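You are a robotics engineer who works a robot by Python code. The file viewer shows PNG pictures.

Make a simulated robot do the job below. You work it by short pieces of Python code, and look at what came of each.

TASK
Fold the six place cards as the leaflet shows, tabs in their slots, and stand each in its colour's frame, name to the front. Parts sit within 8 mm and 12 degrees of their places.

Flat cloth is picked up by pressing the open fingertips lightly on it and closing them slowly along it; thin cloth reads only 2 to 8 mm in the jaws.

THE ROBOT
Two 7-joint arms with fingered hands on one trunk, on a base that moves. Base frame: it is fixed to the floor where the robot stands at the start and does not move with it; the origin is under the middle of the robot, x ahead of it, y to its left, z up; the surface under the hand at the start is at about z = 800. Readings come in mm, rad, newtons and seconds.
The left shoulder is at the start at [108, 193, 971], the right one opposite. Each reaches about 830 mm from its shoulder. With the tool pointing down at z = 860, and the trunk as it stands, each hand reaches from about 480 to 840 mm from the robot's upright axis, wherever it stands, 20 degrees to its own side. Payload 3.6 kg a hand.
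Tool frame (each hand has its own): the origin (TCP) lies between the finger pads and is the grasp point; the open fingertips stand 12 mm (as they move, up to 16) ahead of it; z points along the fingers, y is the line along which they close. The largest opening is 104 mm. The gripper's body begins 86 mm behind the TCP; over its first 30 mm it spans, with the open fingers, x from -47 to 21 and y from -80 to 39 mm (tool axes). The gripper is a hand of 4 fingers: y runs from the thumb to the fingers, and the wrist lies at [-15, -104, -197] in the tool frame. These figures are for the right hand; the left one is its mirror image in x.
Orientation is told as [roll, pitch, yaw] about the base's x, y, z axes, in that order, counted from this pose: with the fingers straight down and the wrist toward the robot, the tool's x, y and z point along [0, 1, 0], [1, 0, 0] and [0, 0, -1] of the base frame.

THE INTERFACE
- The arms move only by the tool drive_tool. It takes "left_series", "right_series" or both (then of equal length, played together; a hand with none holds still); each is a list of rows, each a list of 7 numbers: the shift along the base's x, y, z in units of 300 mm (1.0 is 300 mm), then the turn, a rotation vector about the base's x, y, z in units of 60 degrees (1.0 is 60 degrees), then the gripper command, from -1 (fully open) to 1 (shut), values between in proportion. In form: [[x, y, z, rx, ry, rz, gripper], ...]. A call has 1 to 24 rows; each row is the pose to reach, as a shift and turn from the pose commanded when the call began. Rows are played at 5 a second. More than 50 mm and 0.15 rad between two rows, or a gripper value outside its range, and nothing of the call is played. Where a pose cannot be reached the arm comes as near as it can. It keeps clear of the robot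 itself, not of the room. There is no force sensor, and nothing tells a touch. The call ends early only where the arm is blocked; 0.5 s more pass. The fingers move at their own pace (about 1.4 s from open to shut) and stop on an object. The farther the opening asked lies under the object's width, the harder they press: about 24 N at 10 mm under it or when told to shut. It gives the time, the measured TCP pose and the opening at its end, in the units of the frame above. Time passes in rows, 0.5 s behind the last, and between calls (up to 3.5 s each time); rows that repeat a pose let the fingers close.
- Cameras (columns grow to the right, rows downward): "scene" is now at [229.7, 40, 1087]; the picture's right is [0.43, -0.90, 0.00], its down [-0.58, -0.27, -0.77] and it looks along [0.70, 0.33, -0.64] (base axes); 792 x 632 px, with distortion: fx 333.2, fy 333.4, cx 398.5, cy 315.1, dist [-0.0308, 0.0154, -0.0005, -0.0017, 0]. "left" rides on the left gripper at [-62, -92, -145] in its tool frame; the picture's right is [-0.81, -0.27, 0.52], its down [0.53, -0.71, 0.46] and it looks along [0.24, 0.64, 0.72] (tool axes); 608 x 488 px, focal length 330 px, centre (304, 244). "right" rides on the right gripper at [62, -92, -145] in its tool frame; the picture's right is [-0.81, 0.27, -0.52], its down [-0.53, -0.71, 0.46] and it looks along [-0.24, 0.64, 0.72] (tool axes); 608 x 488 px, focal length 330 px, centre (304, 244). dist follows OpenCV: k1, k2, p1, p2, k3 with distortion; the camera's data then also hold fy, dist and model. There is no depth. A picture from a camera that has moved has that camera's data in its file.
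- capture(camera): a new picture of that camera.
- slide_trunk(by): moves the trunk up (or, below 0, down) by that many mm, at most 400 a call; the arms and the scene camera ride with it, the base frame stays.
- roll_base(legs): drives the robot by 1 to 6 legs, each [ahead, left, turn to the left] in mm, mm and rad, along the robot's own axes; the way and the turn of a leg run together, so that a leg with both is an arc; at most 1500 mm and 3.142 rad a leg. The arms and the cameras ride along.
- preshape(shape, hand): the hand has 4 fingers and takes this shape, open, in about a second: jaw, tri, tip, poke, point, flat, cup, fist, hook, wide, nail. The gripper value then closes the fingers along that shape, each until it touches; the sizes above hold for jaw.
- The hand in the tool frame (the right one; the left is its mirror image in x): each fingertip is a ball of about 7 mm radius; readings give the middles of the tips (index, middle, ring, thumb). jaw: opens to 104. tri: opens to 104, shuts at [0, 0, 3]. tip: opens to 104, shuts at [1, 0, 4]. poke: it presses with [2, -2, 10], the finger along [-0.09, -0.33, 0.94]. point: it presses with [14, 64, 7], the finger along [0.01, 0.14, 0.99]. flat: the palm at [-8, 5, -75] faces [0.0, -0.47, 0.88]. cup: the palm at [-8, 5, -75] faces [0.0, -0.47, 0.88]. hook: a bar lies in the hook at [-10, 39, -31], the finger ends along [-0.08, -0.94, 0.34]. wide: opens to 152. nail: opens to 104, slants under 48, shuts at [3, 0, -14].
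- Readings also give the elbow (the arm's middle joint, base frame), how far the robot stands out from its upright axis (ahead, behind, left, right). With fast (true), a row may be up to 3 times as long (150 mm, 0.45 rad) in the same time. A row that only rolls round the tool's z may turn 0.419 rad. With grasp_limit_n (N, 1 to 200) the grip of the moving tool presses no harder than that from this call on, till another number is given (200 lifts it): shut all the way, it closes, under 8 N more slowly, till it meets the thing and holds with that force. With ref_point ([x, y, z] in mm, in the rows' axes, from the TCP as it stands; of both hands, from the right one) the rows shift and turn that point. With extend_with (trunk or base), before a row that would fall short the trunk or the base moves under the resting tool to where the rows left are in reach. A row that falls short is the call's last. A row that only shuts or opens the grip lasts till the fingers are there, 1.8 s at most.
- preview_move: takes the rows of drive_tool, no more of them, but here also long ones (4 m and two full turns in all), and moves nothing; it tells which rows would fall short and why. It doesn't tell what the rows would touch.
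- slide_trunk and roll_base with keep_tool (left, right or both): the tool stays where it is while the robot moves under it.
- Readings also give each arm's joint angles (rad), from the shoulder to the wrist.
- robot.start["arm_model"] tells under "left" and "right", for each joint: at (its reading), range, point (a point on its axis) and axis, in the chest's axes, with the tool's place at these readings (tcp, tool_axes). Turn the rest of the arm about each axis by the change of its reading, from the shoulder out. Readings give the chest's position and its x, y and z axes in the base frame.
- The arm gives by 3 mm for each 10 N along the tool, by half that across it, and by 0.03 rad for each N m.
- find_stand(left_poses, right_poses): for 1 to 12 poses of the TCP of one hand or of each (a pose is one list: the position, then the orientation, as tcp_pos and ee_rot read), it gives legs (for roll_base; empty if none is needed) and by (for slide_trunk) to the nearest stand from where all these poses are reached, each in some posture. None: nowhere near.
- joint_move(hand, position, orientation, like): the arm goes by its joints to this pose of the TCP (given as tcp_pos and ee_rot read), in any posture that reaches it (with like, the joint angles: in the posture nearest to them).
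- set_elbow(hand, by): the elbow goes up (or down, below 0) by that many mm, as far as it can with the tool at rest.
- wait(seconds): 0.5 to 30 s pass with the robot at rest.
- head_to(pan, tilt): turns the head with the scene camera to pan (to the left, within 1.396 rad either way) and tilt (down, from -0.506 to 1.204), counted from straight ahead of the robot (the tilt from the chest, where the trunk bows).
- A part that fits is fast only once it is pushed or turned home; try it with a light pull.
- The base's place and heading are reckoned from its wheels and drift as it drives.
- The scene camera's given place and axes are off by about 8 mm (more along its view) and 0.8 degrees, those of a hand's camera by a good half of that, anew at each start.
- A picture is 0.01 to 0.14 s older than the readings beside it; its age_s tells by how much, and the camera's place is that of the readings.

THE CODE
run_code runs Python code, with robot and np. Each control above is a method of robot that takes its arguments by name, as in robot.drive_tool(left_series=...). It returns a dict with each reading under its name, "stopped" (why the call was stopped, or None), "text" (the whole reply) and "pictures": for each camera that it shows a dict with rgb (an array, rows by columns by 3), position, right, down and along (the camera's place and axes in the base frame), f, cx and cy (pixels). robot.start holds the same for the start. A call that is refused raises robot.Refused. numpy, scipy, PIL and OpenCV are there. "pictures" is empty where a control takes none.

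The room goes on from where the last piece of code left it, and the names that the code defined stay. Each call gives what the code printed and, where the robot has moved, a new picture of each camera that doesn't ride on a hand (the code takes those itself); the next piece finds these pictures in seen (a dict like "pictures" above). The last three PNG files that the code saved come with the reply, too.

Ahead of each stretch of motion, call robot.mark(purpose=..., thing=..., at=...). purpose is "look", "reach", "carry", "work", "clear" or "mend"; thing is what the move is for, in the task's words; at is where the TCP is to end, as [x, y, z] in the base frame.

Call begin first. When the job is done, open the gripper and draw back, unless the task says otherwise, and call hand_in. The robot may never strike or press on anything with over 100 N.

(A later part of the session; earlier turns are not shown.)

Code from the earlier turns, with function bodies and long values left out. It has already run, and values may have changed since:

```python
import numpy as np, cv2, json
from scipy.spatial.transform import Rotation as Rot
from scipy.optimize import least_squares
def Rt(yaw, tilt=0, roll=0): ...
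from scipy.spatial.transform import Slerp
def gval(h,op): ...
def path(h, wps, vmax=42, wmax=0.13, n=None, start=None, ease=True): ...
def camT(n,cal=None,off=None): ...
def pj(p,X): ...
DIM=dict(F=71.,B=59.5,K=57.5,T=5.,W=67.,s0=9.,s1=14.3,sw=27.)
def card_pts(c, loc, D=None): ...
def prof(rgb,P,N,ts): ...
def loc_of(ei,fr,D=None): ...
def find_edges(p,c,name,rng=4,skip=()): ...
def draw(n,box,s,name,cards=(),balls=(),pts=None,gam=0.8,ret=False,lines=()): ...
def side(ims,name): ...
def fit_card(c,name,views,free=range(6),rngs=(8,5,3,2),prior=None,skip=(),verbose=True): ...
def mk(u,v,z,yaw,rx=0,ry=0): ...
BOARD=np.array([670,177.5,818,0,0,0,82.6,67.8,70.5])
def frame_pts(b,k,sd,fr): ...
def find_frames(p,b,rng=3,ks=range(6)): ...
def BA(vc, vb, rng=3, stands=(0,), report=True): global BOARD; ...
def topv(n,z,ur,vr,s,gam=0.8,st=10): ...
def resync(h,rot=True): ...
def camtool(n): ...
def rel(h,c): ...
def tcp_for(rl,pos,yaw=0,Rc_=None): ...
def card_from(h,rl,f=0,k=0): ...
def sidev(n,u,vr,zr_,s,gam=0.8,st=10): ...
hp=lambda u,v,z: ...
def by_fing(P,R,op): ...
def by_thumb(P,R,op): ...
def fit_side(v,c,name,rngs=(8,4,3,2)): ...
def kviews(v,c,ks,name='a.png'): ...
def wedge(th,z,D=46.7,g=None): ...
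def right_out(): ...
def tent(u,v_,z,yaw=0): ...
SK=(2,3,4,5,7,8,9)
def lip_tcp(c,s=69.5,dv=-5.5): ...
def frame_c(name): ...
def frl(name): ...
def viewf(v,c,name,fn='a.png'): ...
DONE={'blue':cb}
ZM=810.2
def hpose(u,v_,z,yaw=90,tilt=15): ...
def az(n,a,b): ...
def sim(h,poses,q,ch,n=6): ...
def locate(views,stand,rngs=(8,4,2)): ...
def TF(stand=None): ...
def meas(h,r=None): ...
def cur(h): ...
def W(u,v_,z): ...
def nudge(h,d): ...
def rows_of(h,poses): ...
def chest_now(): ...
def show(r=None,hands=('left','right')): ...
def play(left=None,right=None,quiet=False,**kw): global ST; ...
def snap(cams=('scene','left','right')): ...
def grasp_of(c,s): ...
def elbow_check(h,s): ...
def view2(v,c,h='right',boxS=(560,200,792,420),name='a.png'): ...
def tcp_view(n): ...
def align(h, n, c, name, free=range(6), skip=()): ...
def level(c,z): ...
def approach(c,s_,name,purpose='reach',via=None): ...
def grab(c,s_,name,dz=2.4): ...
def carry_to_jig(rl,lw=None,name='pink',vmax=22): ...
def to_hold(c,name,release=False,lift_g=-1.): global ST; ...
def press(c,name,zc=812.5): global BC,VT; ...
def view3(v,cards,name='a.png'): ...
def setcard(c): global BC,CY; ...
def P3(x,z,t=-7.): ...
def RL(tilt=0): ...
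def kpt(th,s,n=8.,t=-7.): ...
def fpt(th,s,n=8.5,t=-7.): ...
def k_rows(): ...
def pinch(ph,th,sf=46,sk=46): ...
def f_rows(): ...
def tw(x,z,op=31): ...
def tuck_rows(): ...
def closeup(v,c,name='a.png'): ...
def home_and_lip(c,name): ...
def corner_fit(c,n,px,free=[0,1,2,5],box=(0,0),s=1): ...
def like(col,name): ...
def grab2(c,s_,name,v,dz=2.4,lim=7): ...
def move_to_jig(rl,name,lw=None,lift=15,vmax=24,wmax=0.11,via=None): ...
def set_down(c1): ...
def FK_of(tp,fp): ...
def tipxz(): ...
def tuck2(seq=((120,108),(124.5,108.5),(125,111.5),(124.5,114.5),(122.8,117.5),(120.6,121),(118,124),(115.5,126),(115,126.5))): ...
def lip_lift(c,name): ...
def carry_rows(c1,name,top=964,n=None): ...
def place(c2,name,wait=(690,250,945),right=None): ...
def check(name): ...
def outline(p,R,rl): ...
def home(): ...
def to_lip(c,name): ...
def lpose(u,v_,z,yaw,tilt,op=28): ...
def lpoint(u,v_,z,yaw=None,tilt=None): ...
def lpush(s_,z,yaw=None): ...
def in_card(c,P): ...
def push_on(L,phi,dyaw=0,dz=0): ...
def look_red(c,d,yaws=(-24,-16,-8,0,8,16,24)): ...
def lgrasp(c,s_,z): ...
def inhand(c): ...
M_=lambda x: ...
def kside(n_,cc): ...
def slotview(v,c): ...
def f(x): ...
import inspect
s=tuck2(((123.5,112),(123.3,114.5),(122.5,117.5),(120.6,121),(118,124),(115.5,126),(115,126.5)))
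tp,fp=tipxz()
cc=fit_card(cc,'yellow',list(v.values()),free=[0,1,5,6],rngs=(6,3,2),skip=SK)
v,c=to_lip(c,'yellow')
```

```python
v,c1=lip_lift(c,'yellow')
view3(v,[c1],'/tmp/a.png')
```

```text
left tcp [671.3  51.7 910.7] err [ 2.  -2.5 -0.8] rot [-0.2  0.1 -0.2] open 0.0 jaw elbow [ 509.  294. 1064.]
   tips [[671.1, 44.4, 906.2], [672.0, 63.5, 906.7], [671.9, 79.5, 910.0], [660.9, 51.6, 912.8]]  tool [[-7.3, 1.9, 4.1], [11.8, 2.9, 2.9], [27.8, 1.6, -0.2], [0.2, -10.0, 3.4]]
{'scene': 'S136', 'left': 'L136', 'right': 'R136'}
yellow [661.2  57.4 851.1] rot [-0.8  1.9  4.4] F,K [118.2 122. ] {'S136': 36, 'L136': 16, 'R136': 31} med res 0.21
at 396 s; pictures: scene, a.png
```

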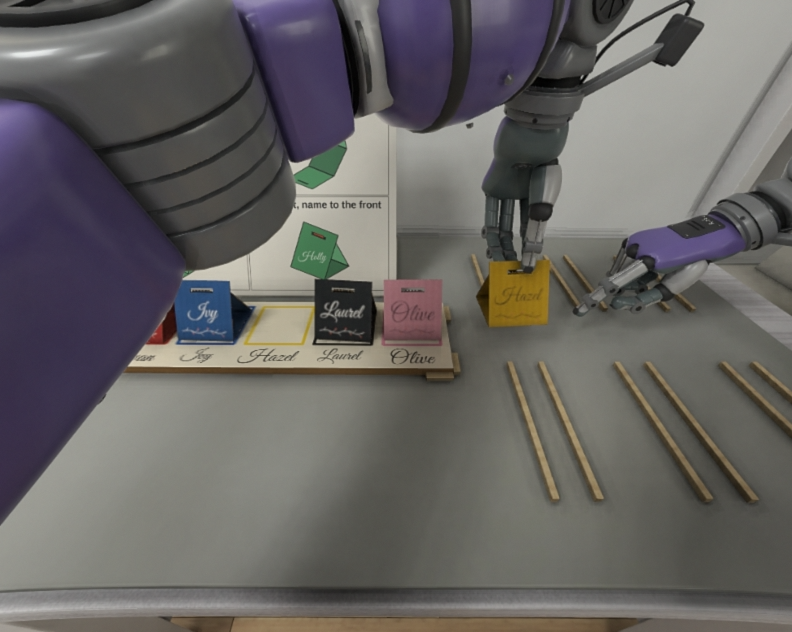

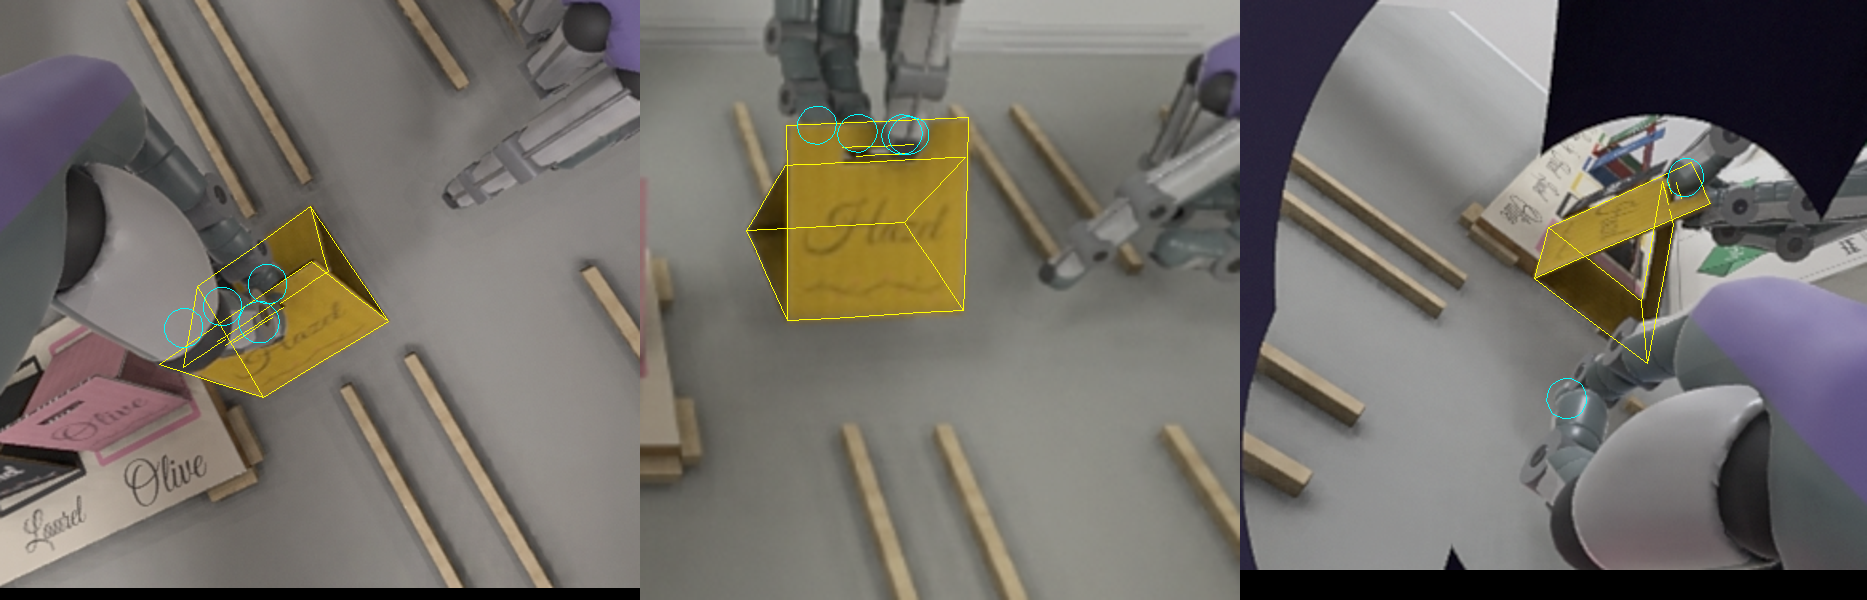

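```python
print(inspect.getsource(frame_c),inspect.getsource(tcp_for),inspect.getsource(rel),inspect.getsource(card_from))
rl,fc,pt,l=carry_rows(c1,'yellow',n=17)
print(fc.round(1),pt.round(1))
for p,R,g in l: print(p.round(0),end=' ')
elbow_check('left',l)
```

```text
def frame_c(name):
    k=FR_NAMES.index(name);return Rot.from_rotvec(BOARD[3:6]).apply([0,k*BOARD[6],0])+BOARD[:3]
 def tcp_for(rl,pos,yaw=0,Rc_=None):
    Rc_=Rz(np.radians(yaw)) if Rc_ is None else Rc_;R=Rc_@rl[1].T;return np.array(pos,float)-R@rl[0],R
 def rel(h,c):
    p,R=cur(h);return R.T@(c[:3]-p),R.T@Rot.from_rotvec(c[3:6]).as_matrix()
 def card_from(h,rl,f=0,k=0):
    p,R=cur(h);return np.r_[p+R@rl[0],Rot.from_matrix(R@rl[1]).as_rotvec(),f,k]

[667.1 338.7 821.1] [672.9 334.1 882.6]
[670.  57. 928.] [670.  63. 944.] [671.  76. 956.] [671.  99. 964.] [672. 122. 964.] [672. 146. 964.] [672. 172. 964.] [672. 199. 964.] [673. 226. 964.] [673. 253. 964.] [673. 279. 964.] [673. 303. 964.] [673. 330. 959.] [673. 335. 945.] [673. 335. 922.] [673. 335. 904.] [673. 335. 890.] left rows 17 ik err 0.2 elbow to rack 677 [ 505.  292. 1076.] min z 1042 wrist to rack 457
at 396 s; pictures: none, as the robot has not moved
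```

```python
robot.mark(purpose='carry',thing='yellow place card',at=W(*pt))
play(left=l+[l[-1]])
v=snap()
c2p=card_from('left',rl,c1[6],c1[7]);print(c2p.round(2))
c2=fit_card(c2p,'yellow',[v['scene'],v['left']],free=range(6),rngs=(6,3,2),skip=SK)
viewf(v,c2,'yellow','/tmp/a.png')
```

```text
left tcp [673.3 334.2 892. ] err [ 0.4 -0.4  2.4] rot [ 0.1  0.1 -0.2] open 0.0 jaw elbow [ 474.  540. 1040.]
   tips [[672.7, 327.0, 887.4], [673.5, 345.4, 888.6], [675.8, 362.3, 891.4], [662.9, 334.9, 893.7]]  tool [[-7.3, 1.9, 4.1], [11.1, 1.4, 3.3], [28.1, 1.5, 0.4], [0.2, -10.0, 3.4]]
{'scene': 'S137', 'left': 'L137', 'right': 'R137'}
[667.14 339.25 829.09   0.     0.    -0.     2.06   2.13]
yellow [666.  342.4 831.7] rot [ 4.  -0.3  2.2] F,K [118.2 122. ] {'S137': 37, 'L137': 21} med res 0.16
at 399 s; pictures: scene, a.png
```

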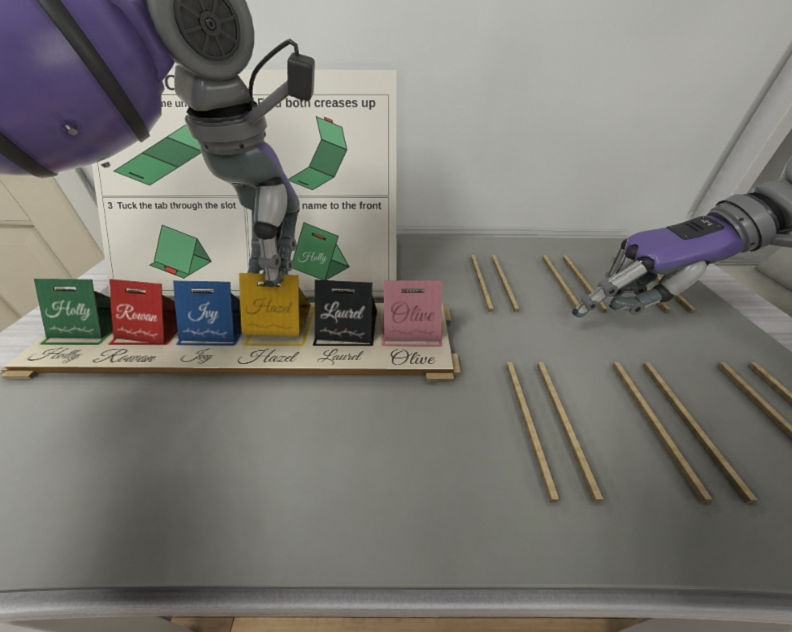

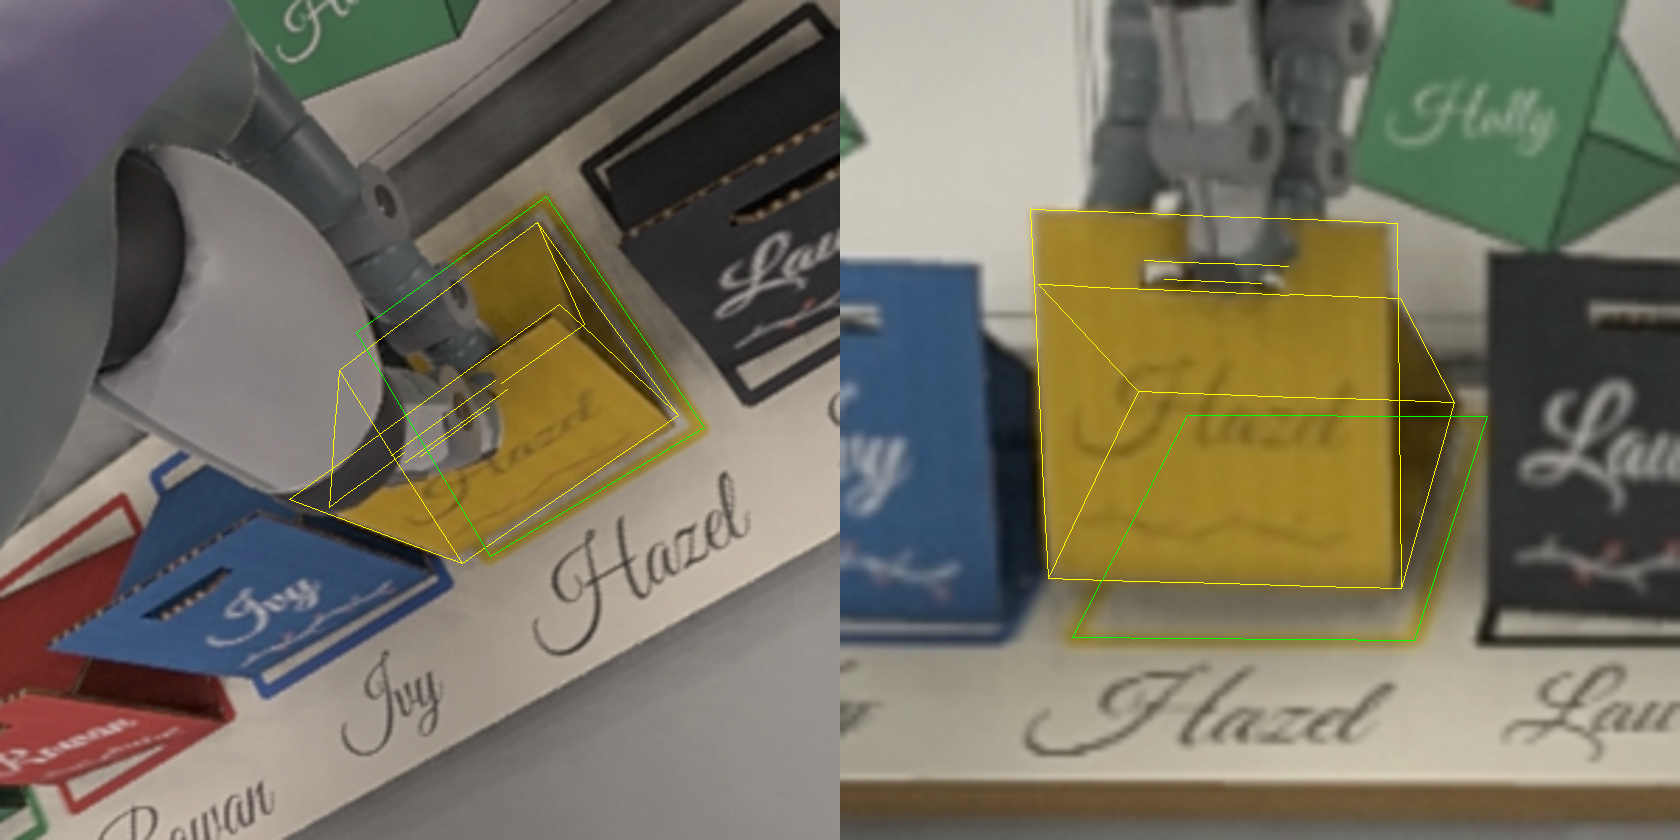

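```python
q=pj(camT(v['scene']),frame_c('yellow')+[0,0,25])[0].astype(int)
side([draw(v['left'],(250,230,410,390),6,None,[],[],ret=True,gam=0.7),draw(v['scene'],(q[0]-50,q[1]-50,q[0]+40,q[1]+40),10,None,[],[],ret=True,gam=0.7)],'/tmp/a.png');print(q)
```

```text
[277 308]
at 399 s; pictures: a.png
```

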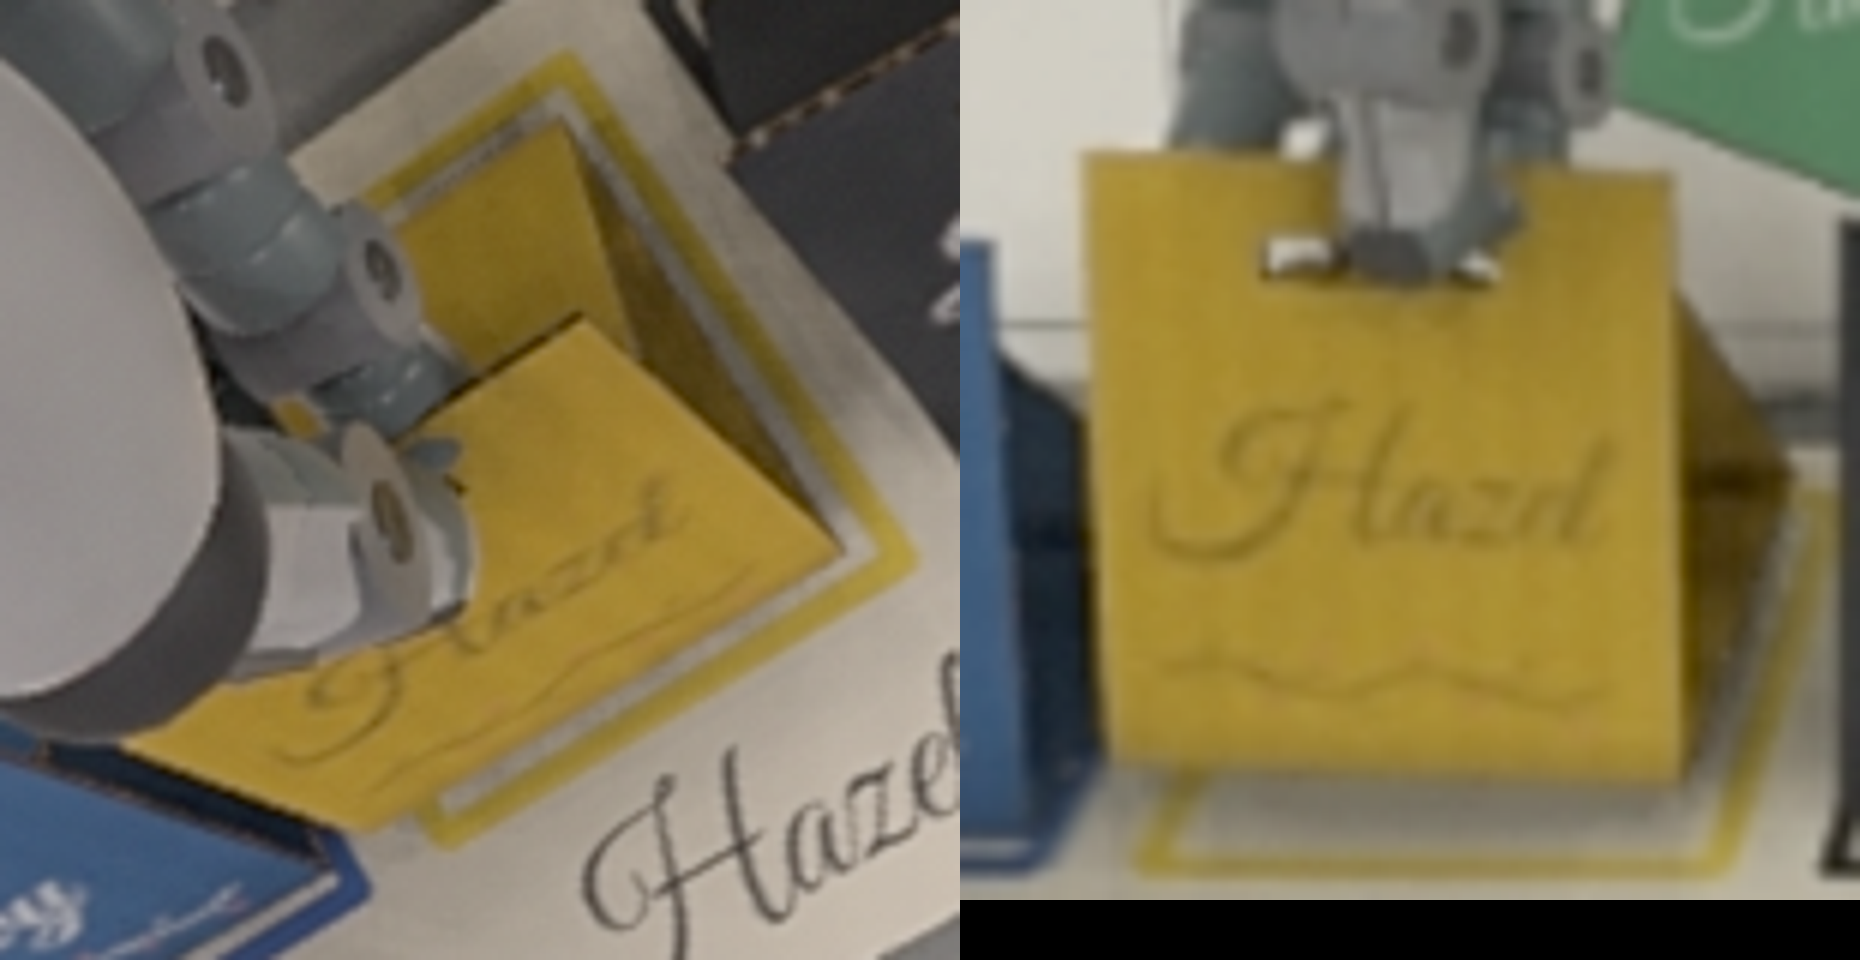

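```python
a_=-30-DIM['F'];w_=DIM['W']/2
obsL=[((a_,-w_),(582,317)),((-30,-w_),(842,549)),((30,-w_),(564,120)),((-30,w_),(358,834))]
obsS=[((a_,w_),(1084-960,152)),((a_,-w_),(1673-960,173)),((-30,-w_),(1683-960,782)),((-30,w_),(1112-960,765)),((30,-w_),(1792-960,472))]
def f_(x):
    d=c2.copy();d[:6]=x
    r1=pj(camT(v['left']),card_pts(d,[o[0] for o in obsL]))-(np.array([o[1] for o in obsL])/6+[250,230]-0.5)
    r2=pj(camT(v['scene']),card_pts(d,[o[0] for o in obsS]))-(np.array([o[1] for o in obsS])/10+[q[0]-50,q[1]-50]-0.5)
    return np.r_[r1.ravel(),r2.ravel()]
r=least_squares(f_,c2[:6]);c3=c2.copy();c3[:6]=r.x;print(c3[:3].round(1),np.degrees(c3[3:6]).round(1),r.fun.round(1))
viewf(v,c3,'yellow','/tmp/a.png')
```

```text
[667.1 342.9 830.8] [ 2.2 -0.2 -1.2] [ 0.3 -0.4  0.1  0.  -0.  -0.4  1.2 -0.8 -1.1 -0.5 -0.5  0.2 -0.9  0.4 -1.1 -0.8 -0.   0.4]
at 399 s; pictures: a.png
```

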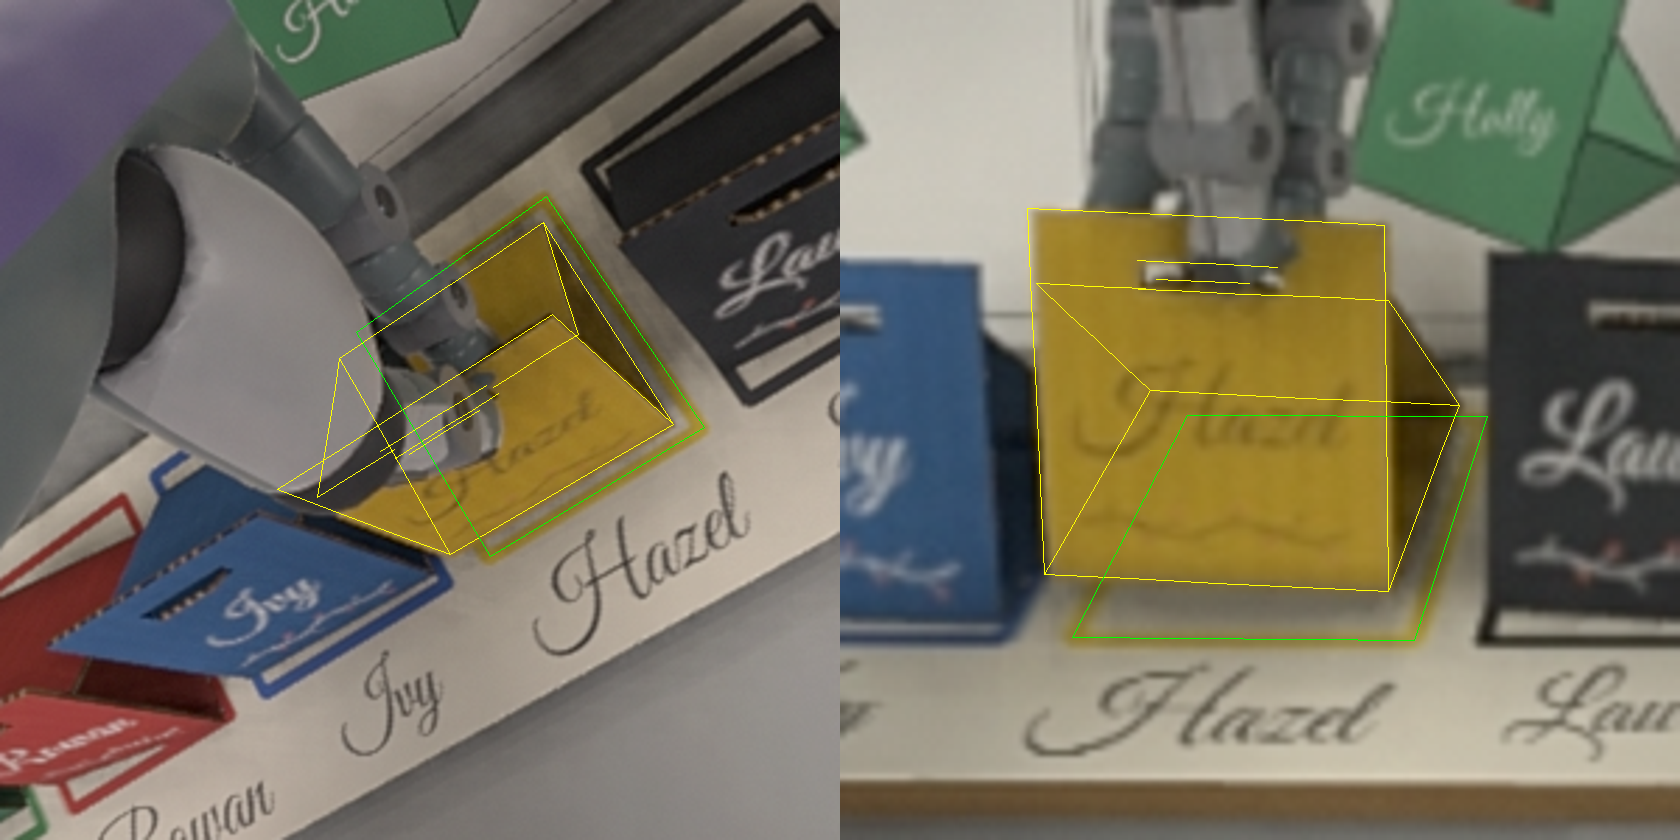

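```python
name='yellow';fc=frame_c(name);rl=rel('left',c3);pd,Rp=tcp_for(rl,fc+[0.5,0,0.6],yaw=2.0);p0,R0c=cur('left');mid=Slerp([0,1],Rot.from_matrix([R0c,Rp]))
print(p0.round(1),pd.round(1))
g28=gval('left',28);wait=(655,340,985)
a=(pd,Rp,g28)
s=[a,a]+path('left',[(pd+[8,0,18],Rp,g28),(pd+[12,0,42],Rt(0,-20),gval('left',40)),(wait,Rt(0,-10),-1.)],start=a,vmax=28)
rr=path('right',[hpose(645,-55,905)],n=len(s))
elbow_check('left',s);elbow_check('right',rr)
robot.mark(purpose='carry',thing='yellow place card',at=W(*pd))
play(left=[(p0+(pd-p0)*[.7,.7,.35],mid(.7).as_matrix(),1.),(p0+(pd-p0)*[1,1,.8],Rp,1.),(pd,Rp,1.),(pd,Rp,1.)],quiet=True)
robot.mark(purpose='clear',thing='yellow place card',at=W(*wait))
play(left=s,right=rr)
v,cp=check('yellow')
viewf(v,cp,'yellow','/tmp/a.png')
```

```text
[672.9 334.6 889.6] [674.  333.  880.8]
left rows 8 ik err 0.0 elbow to rack 926 [ 475.  541. 1040.] min z 1033 wrist to rack 733
right rows 8 ik err 0.1 elbow to rack 122 [ 412. -263.  930.] min z 907 wrist to rack 117
left tcp [654.3 340.8 982.6] err [-0.7  0.8 -2.4] rot [ 0.1 -0.1 -0. ] open 62.1 jaw elbow [ 433.  573. 1080.]
   tips [[689.9, 334.2, 972.0], [689.6, 352.2, 972.4], [690.3, 367.9, 975.7], [612.4, 340.3, 986.3]]  tool [[-6.6, 36.9, 4.3], [11.4, 36.6, 4.0], [27.1, 36.7, 0.6], [-0.5, -41.9, 3.6]]
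right tcp [ 658.7 -114.8  887.9] err [-0.3  1.1 -1.5] rot [ 0.2 -0.  -0. ] open 0.1 point elbow [ 408. -262.  930.]
   tips [[644.7, -54.2, 904.0], [668.3, -136.9, 940.4], [683.9, -140.0, 946.4], [640.9, -91.8, 923.0]]  tool [[14.0, 62.7, 0.3], [-9.6, -7.6, -56.5], [-25.2, -9.0, -63.1], [17.8, 31.4, -27.8]]
{'scene': 'S138', 'left': 'L138', 'right': 'R138'}
yellow [670.9 335.  822.1] rot [ 0.   0.  -0.2] F,K [119.7 122. ] {'S138': 39, 'L138': 26} med res 0.26
off centre [ 3.7 -3.8  1. ]
at 404 s; pictures: scene, a.png
```

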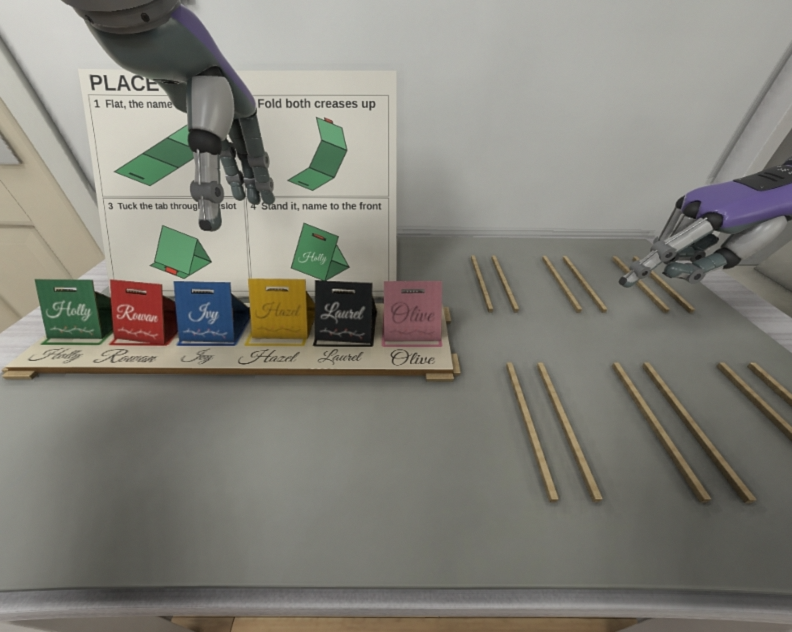

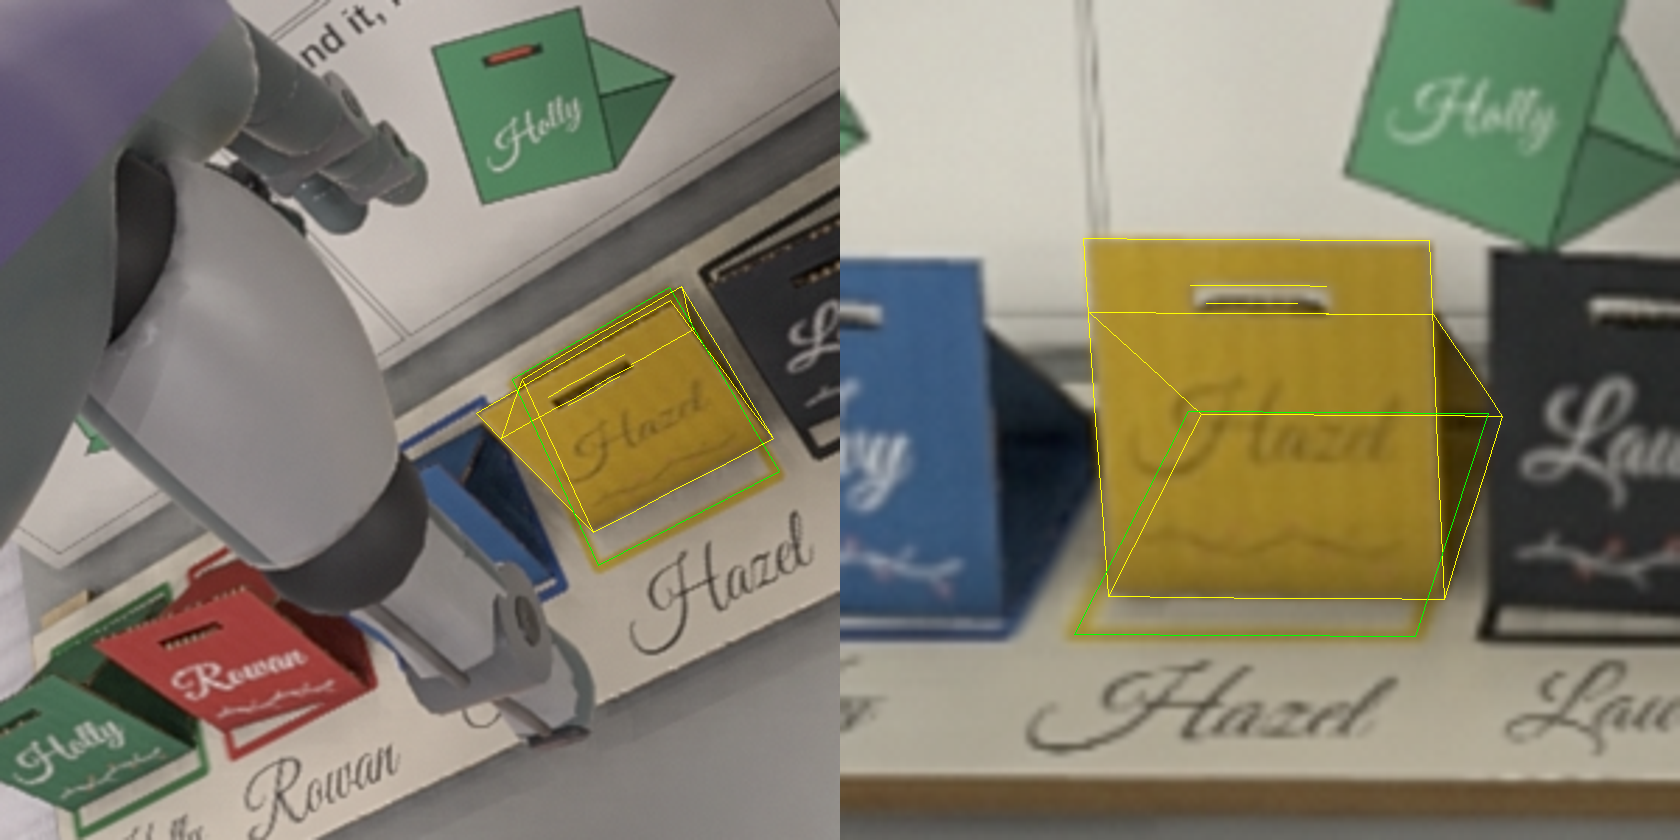

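```python
print(BOARD, DONE)
from PIL import Image
im=draw(v['scene'],(0,260,240,390),7.5,None,[],[],ret=True,gam=0.8);im2=draw(v['scene'],(230,260,470,390),7.5,None,[],[],ret=True,gam=0.8)
side([im],'/tmp/a.png');side([im2],'/tmp/b.png')
side([draw(v['left'],(100,200,560,488),4,None,[],[],ret=True,gam=0.7)],'/tmp/c.png')
```

```text
[667.151 174.886 821.131  -0.     -0.      0.     81.932  68.227  71.984] {'blue': array([664.691, 419.476, 820.861,   0.   ,   0.   ,   0.012,   2.098,   2.129]), 'pink': array([667.641, 174.31 , 822.131,   0.   ,   0.   ,   0.026,   2.111,   2.129]), 'black': array([665.539, 256.712, 822.11 ,   0.   ,   0.   ,  -0.077,   2.112,   2.129]), 'green': array([668.195, 585.795, 822.027,   0.   ,   0.   ,  -0.008,   2.074,   2.129]), 'red': array([663.99 , 501.134, 822.048,   0.   ,   0.   ,  -0.12 ,   2.123,   2.129]), 'yellow': array([670.887, 334.99 , 822.089,   0.   ,   0.   ,  -0.004,   2.09 ,   2.129])}
at 404 s; pictures: a.png, b.png, c.png
```

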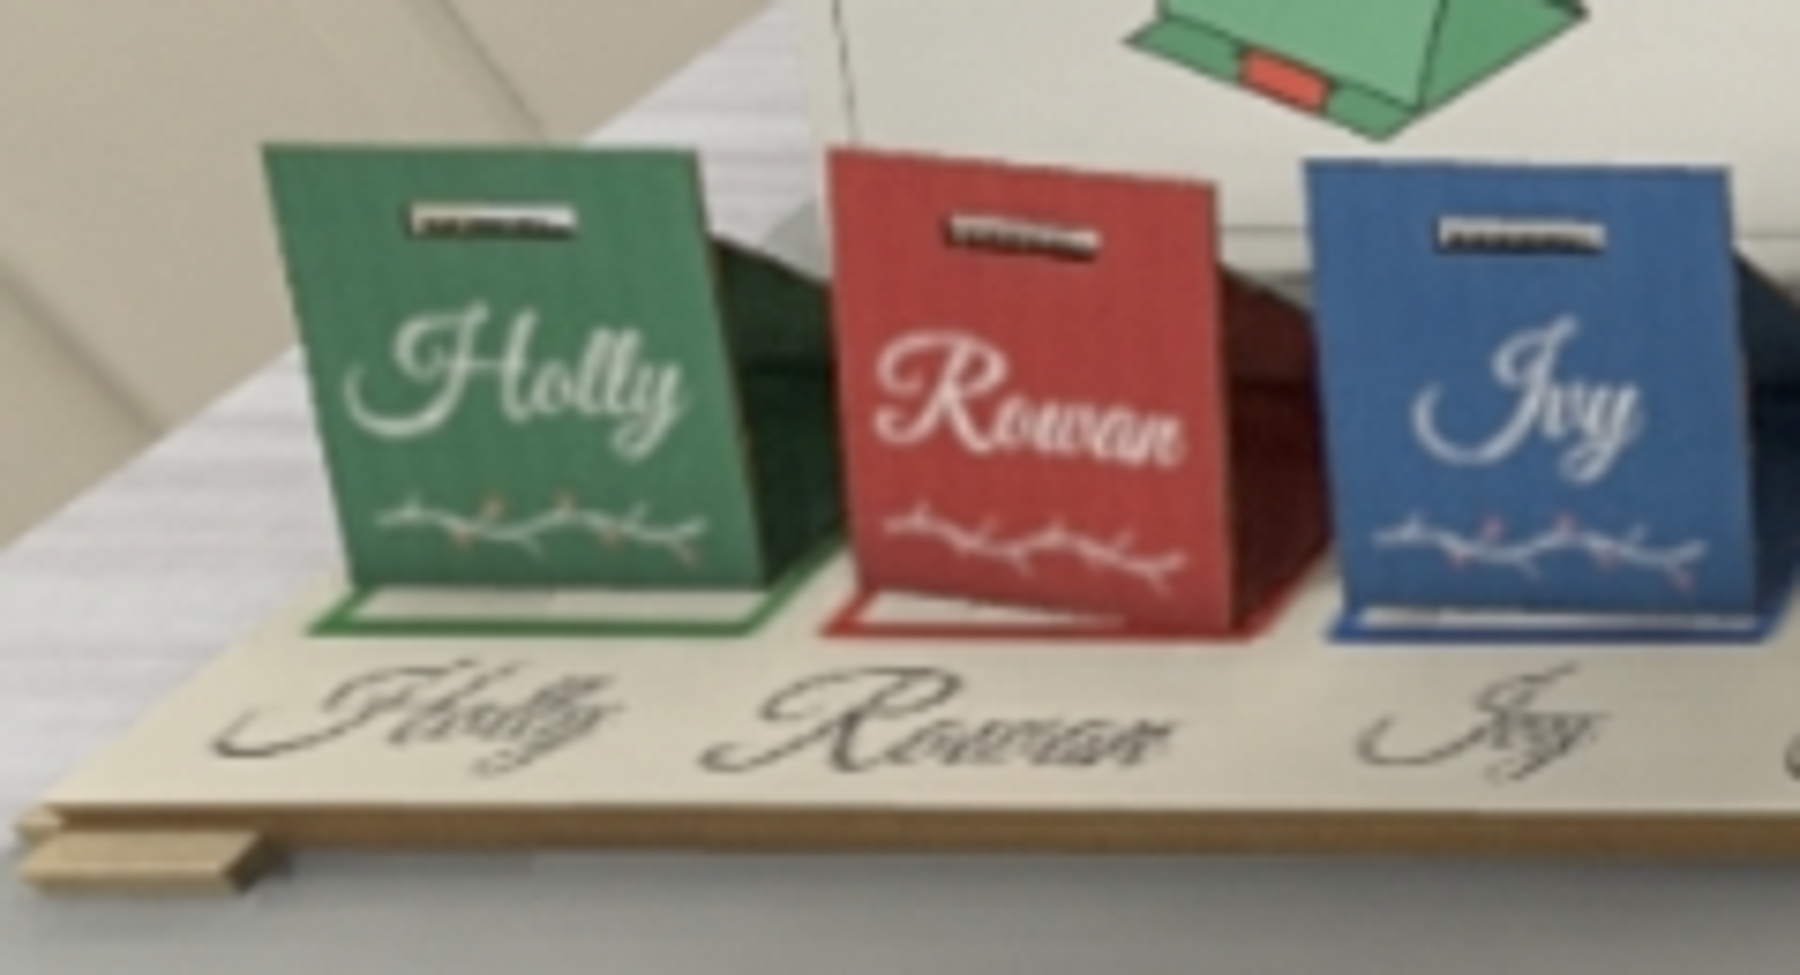

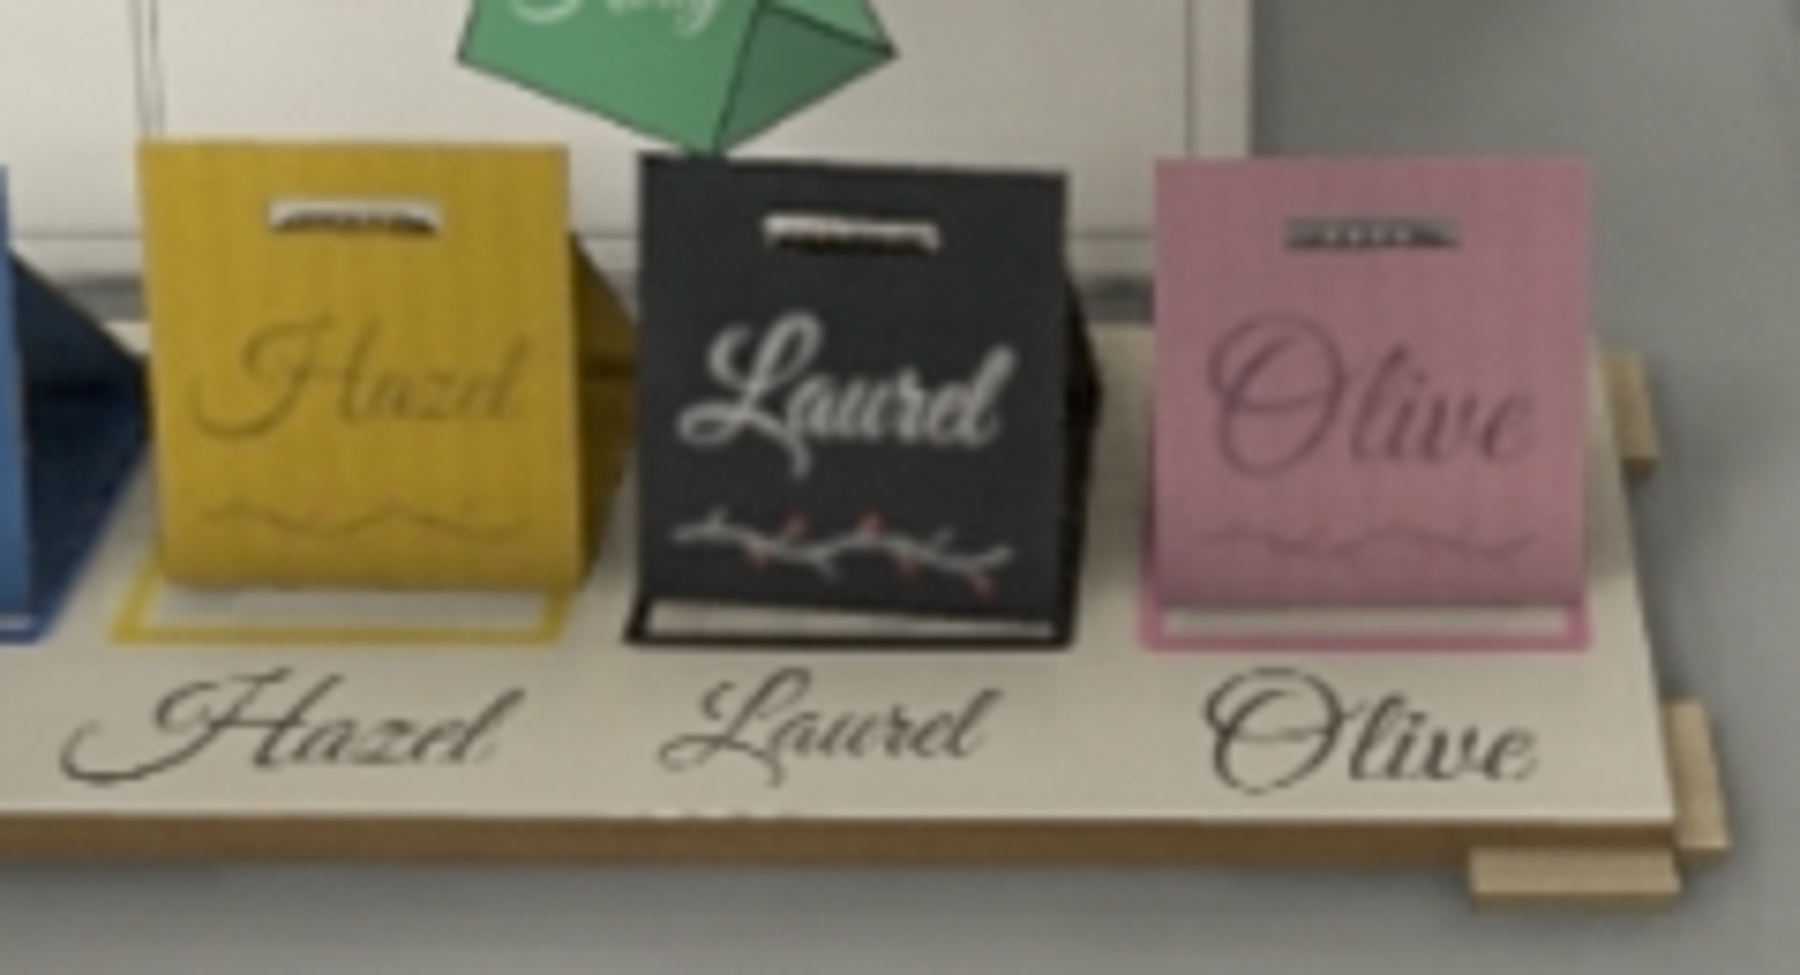

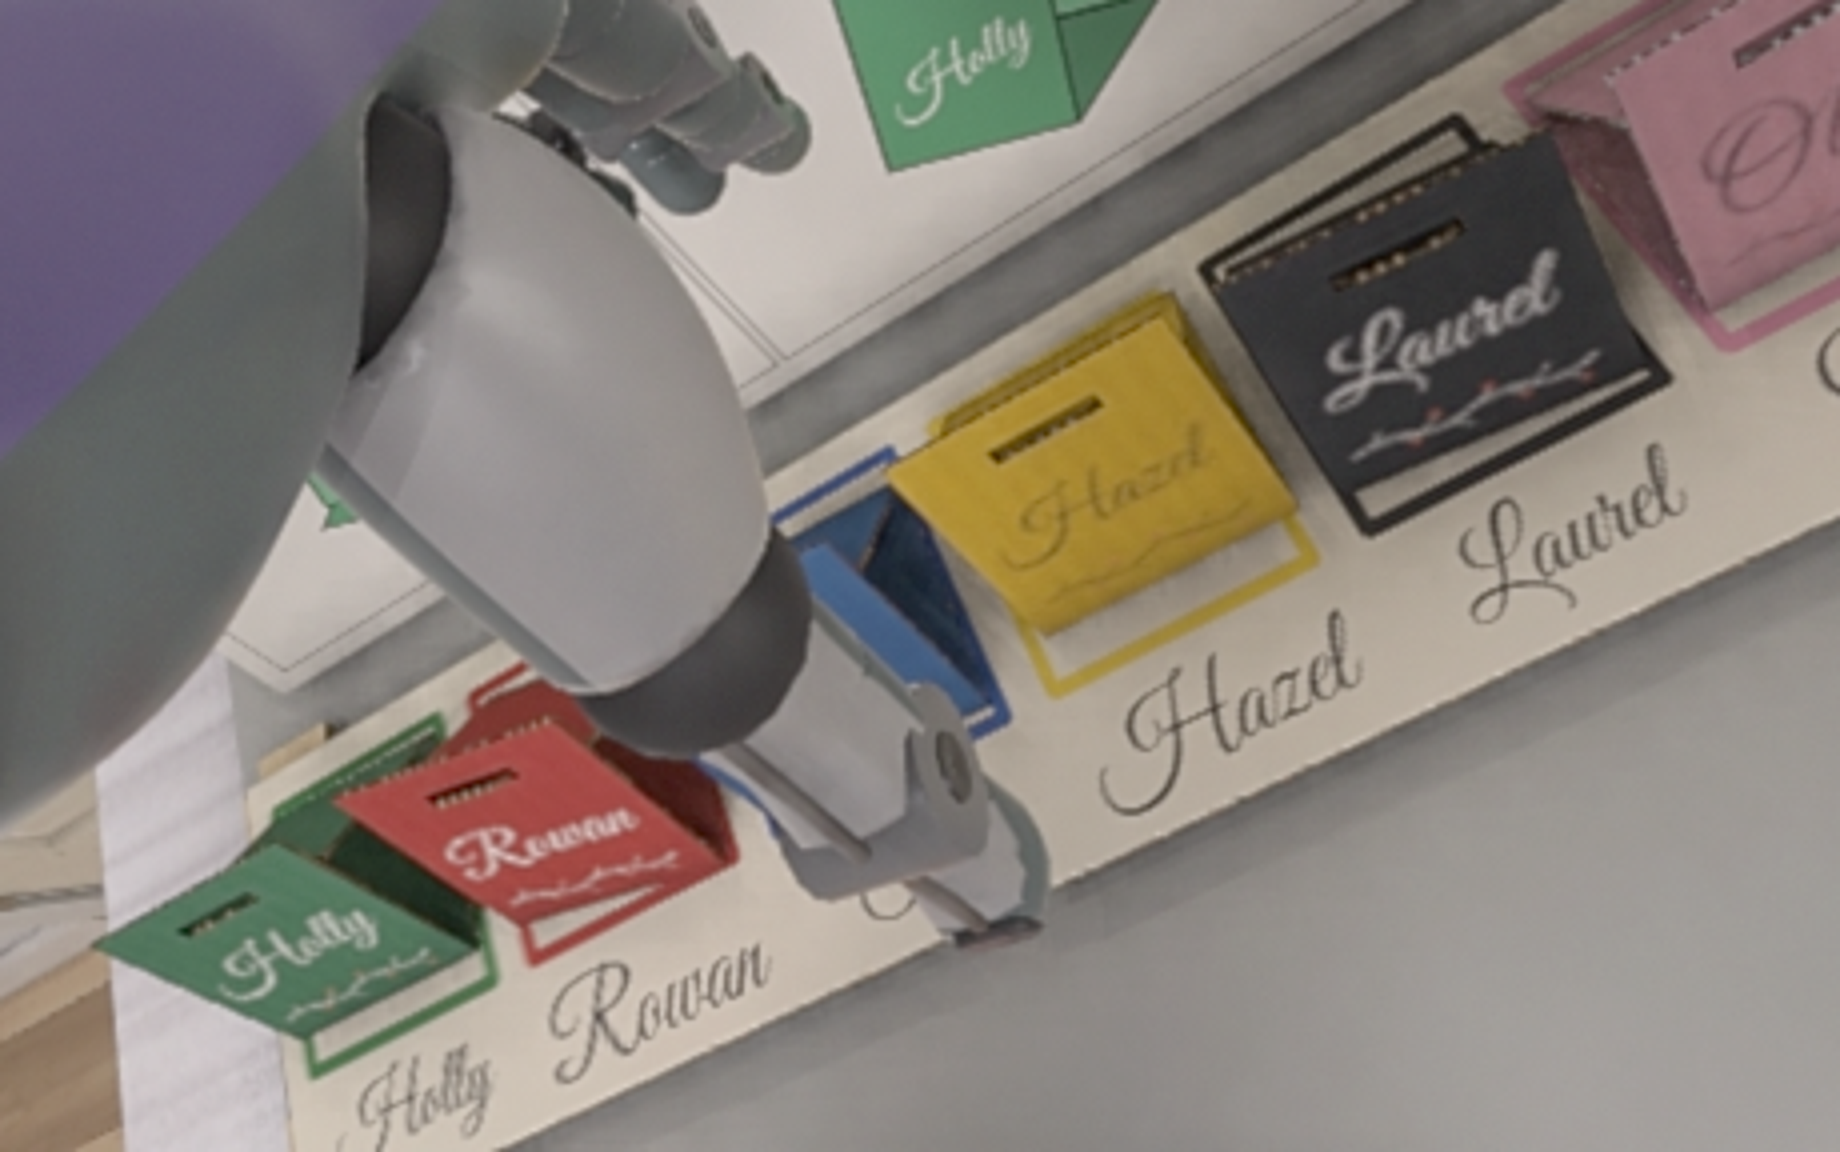

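```python
def bp(n,px,z=821.1):
    P=camT(n);r=least_squares(lambda x:(pj(P,np.array([[x[0],x[1],z]]))[0]-px),[660,350]);return r.x
def rep(n,name,t,fr,box,s):
    g=lambda q:bp(n,np.array(q)/s+box-0.5)
    tl,tr=g(t[0]),g(t[1]);fl,fr_=g(fr[0]),g(fr[1])
    def ctr(l,r,d):
        e=(l-r)/np.linalg.norm(l-r);nn=np.array([e[1],-e[0]]);return (l+r)/2+nn*d,np.degrees(np.arctan2(-e[0],e[1])),np.linalg.norm(l-r)
    a,ya,wa=ctr(tl,tr,30.3);b,yb,wb=ctr(fl,fr_,37.7)
    print(n,name,'off',(a-b).round(1),'dist %.1f'%np.linalg.norm(a-b),'yaw %.1f'%(ya-yb),'widths %.1f %.1f'%(wa,wb),'frame vs model',(b-frame_c(name)[:2]).round(1))
S=v['scene'];A=np.array([0,260]);B=np.array([230,260])
rep(S,'green',[(354,586),(766,590)],[(305,636),(750,637)],A,7.5)
rep(S,'red',[(862,590),(1230,634)],[(817,637),(1250,641)],A,7.5)
rep(S,'blue',[(1345,606),(1755,618)],[(1325,641),(1765,644)],A,7.5)
rep(S,'yellow',[(162,588),(582,590)],[(108,643),(560,645)],B,7.5)
rep(S,'black',[(640,597),(1070,622)],[(622,646),(1075,648)],B,7.5)
rep(S,'pink',[(1155,608),(1588,605)],[(1140,650),(1593,652)],B,7.5)
L_=v['left'];C_=np.array([100,200])
rep(L_,'yellow',[(1043,636),(1298,509)],[(1055,699),(1322,564)],C_,4)
rep(L_,'red',[(515,925),(725,862)],[(530,967),(740,860)],C_,4)
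rep(L_,'green',[(300,1040),(480,945)],[(312,1080),(498,982)],C_,4)
rep(L_,'black',[(1346,492),(1645,358)],[(1368,538),(1674,382)],C_,4)
for nm in ['pink','black','yellow','blue','red','green']:
    fc=frame_c(nm);cq=fit_card(DONE[nm],nm,[v['scene'],v['left']],free=[0,1,5,6],rngs=(4,3,2),skip=SK);print('   off',(cq[:2]-fc[:2]).round(1))
```

```text
S138 green off [3.9 3.2] dist 5.0 yaw -0.6 widths 67.5 70.6 frame vs model [-0.7 -0.4]
S138 red off [-1.5 -2.1] dist 2.6 yaw -8.1 widths 66.8 70.1 frame vs model [-0.5  0.1]
S138 blue off [-0.4  1.5] dist 1.5 yaw -1.8 widths 67.9 70.8 frame vs model [-0.5 -0.2]
S138 yellow off [ 5.3 -2.5] dist 5.9 yaw -0.1 widths 68.5 72.0 frame vs model [-0.  -0.4]
S138 black off [ 1.1 -2.1] dist 2.3 yaw -4.4 widths 70.1 71.7 frame vs model [ 0.  -0.2]
S138 pink off [ 2.8 -0.6] dist 2.8 yaw 0.9 widths 69.8 71.5 frame vs model [-0.3 -0.2]
L138 yellow off [ 5.8 -3.3] dist 6.7 yaw -0.9 widths 67.7 69.8 frame vs model [-0.7  0.2]
L138 red off [-1.6 -1.3] dist 2.1 yaw -8.3 widths 68.8 70.6 frame vs model [-0.4  0.5]
L138 green off [3.3 2.5] dist 4.2 yaw -0.4 widths 69.3 70.3 frame vs model [-0.3  0.7]
L138 black off [ 1.3 -1.6] dist 2.0 yaw -3.3 widths 67.4 70.0 frame vs model [-0.5  0.7]
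pink [667.4 174.5 822.1] rot [0.  0.  1.4] F,K [119.7 122. ] {'S138': 52, 'L138': 13} med res 0.21
   off [ 0.2 -0.3]
black [665.7 256.7 822.1] rot [ 0.   0.  -4.3] F,K [119.7 122. ] {'S138': 49, 'L138': 46} med res 0.53
   off [-1.4 -0.1]
yellow [670.9 336.1 822.1] rot [0.  0.  1.2] F,K [123.7 122. ] {'S138': 40, 'L138': 36} med res 0.31
   off [ 3.8 -2.7]
blue [666.3 423.6 820.9] rot [ 0.   0.  -0.4] F,K [122.4 122. ] {'S138': 40, 'L138': 7} med res 0.29
   off [-0.8  2.9]
red [664.1 500.2 822. ] rot [ 0.   0.  -6.6] F,K [120.5 122. ] {'S138': 39, 'L138': 28} med res 0.29
   off [-3.1 -2.4]
green [668.6 586.2 822. ] rot [ 0.   0.  -0.8] F,K [118.6 122. ] {'S138': 48, 'L138': 46} med res 0.24
   off [1.4 1.6]
at 404 s; pictures: none, as the robot has not moved
```

```python
fc=frame_c('yellow')
def rect(du,dv,z=821.1,off=(0,0)): return [fc*[1,1,0]+[a*du+off[0],b*dv+off[1],z] for a,b in((1,1),(1,-1),(-1,-1),(-1,1),(1,1))]
box=(310,255,445,385)
side([draw(v['left'],box,7,None,[],[],ret=True,gam=0.8),draw(v['left'],box,7,None,[],[],ret=True,gam=0.8,lines=[rect(37.7,35.8),rect(34.3,32.4)])],'/tmp/a.png')
side([draw(v['right'],(0,0,608,488),2,None,[],[],ret=True,gam=0.8),],'/tmp/b.png')
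```

```text
at 404 s; pictures: a.png, b.png
```

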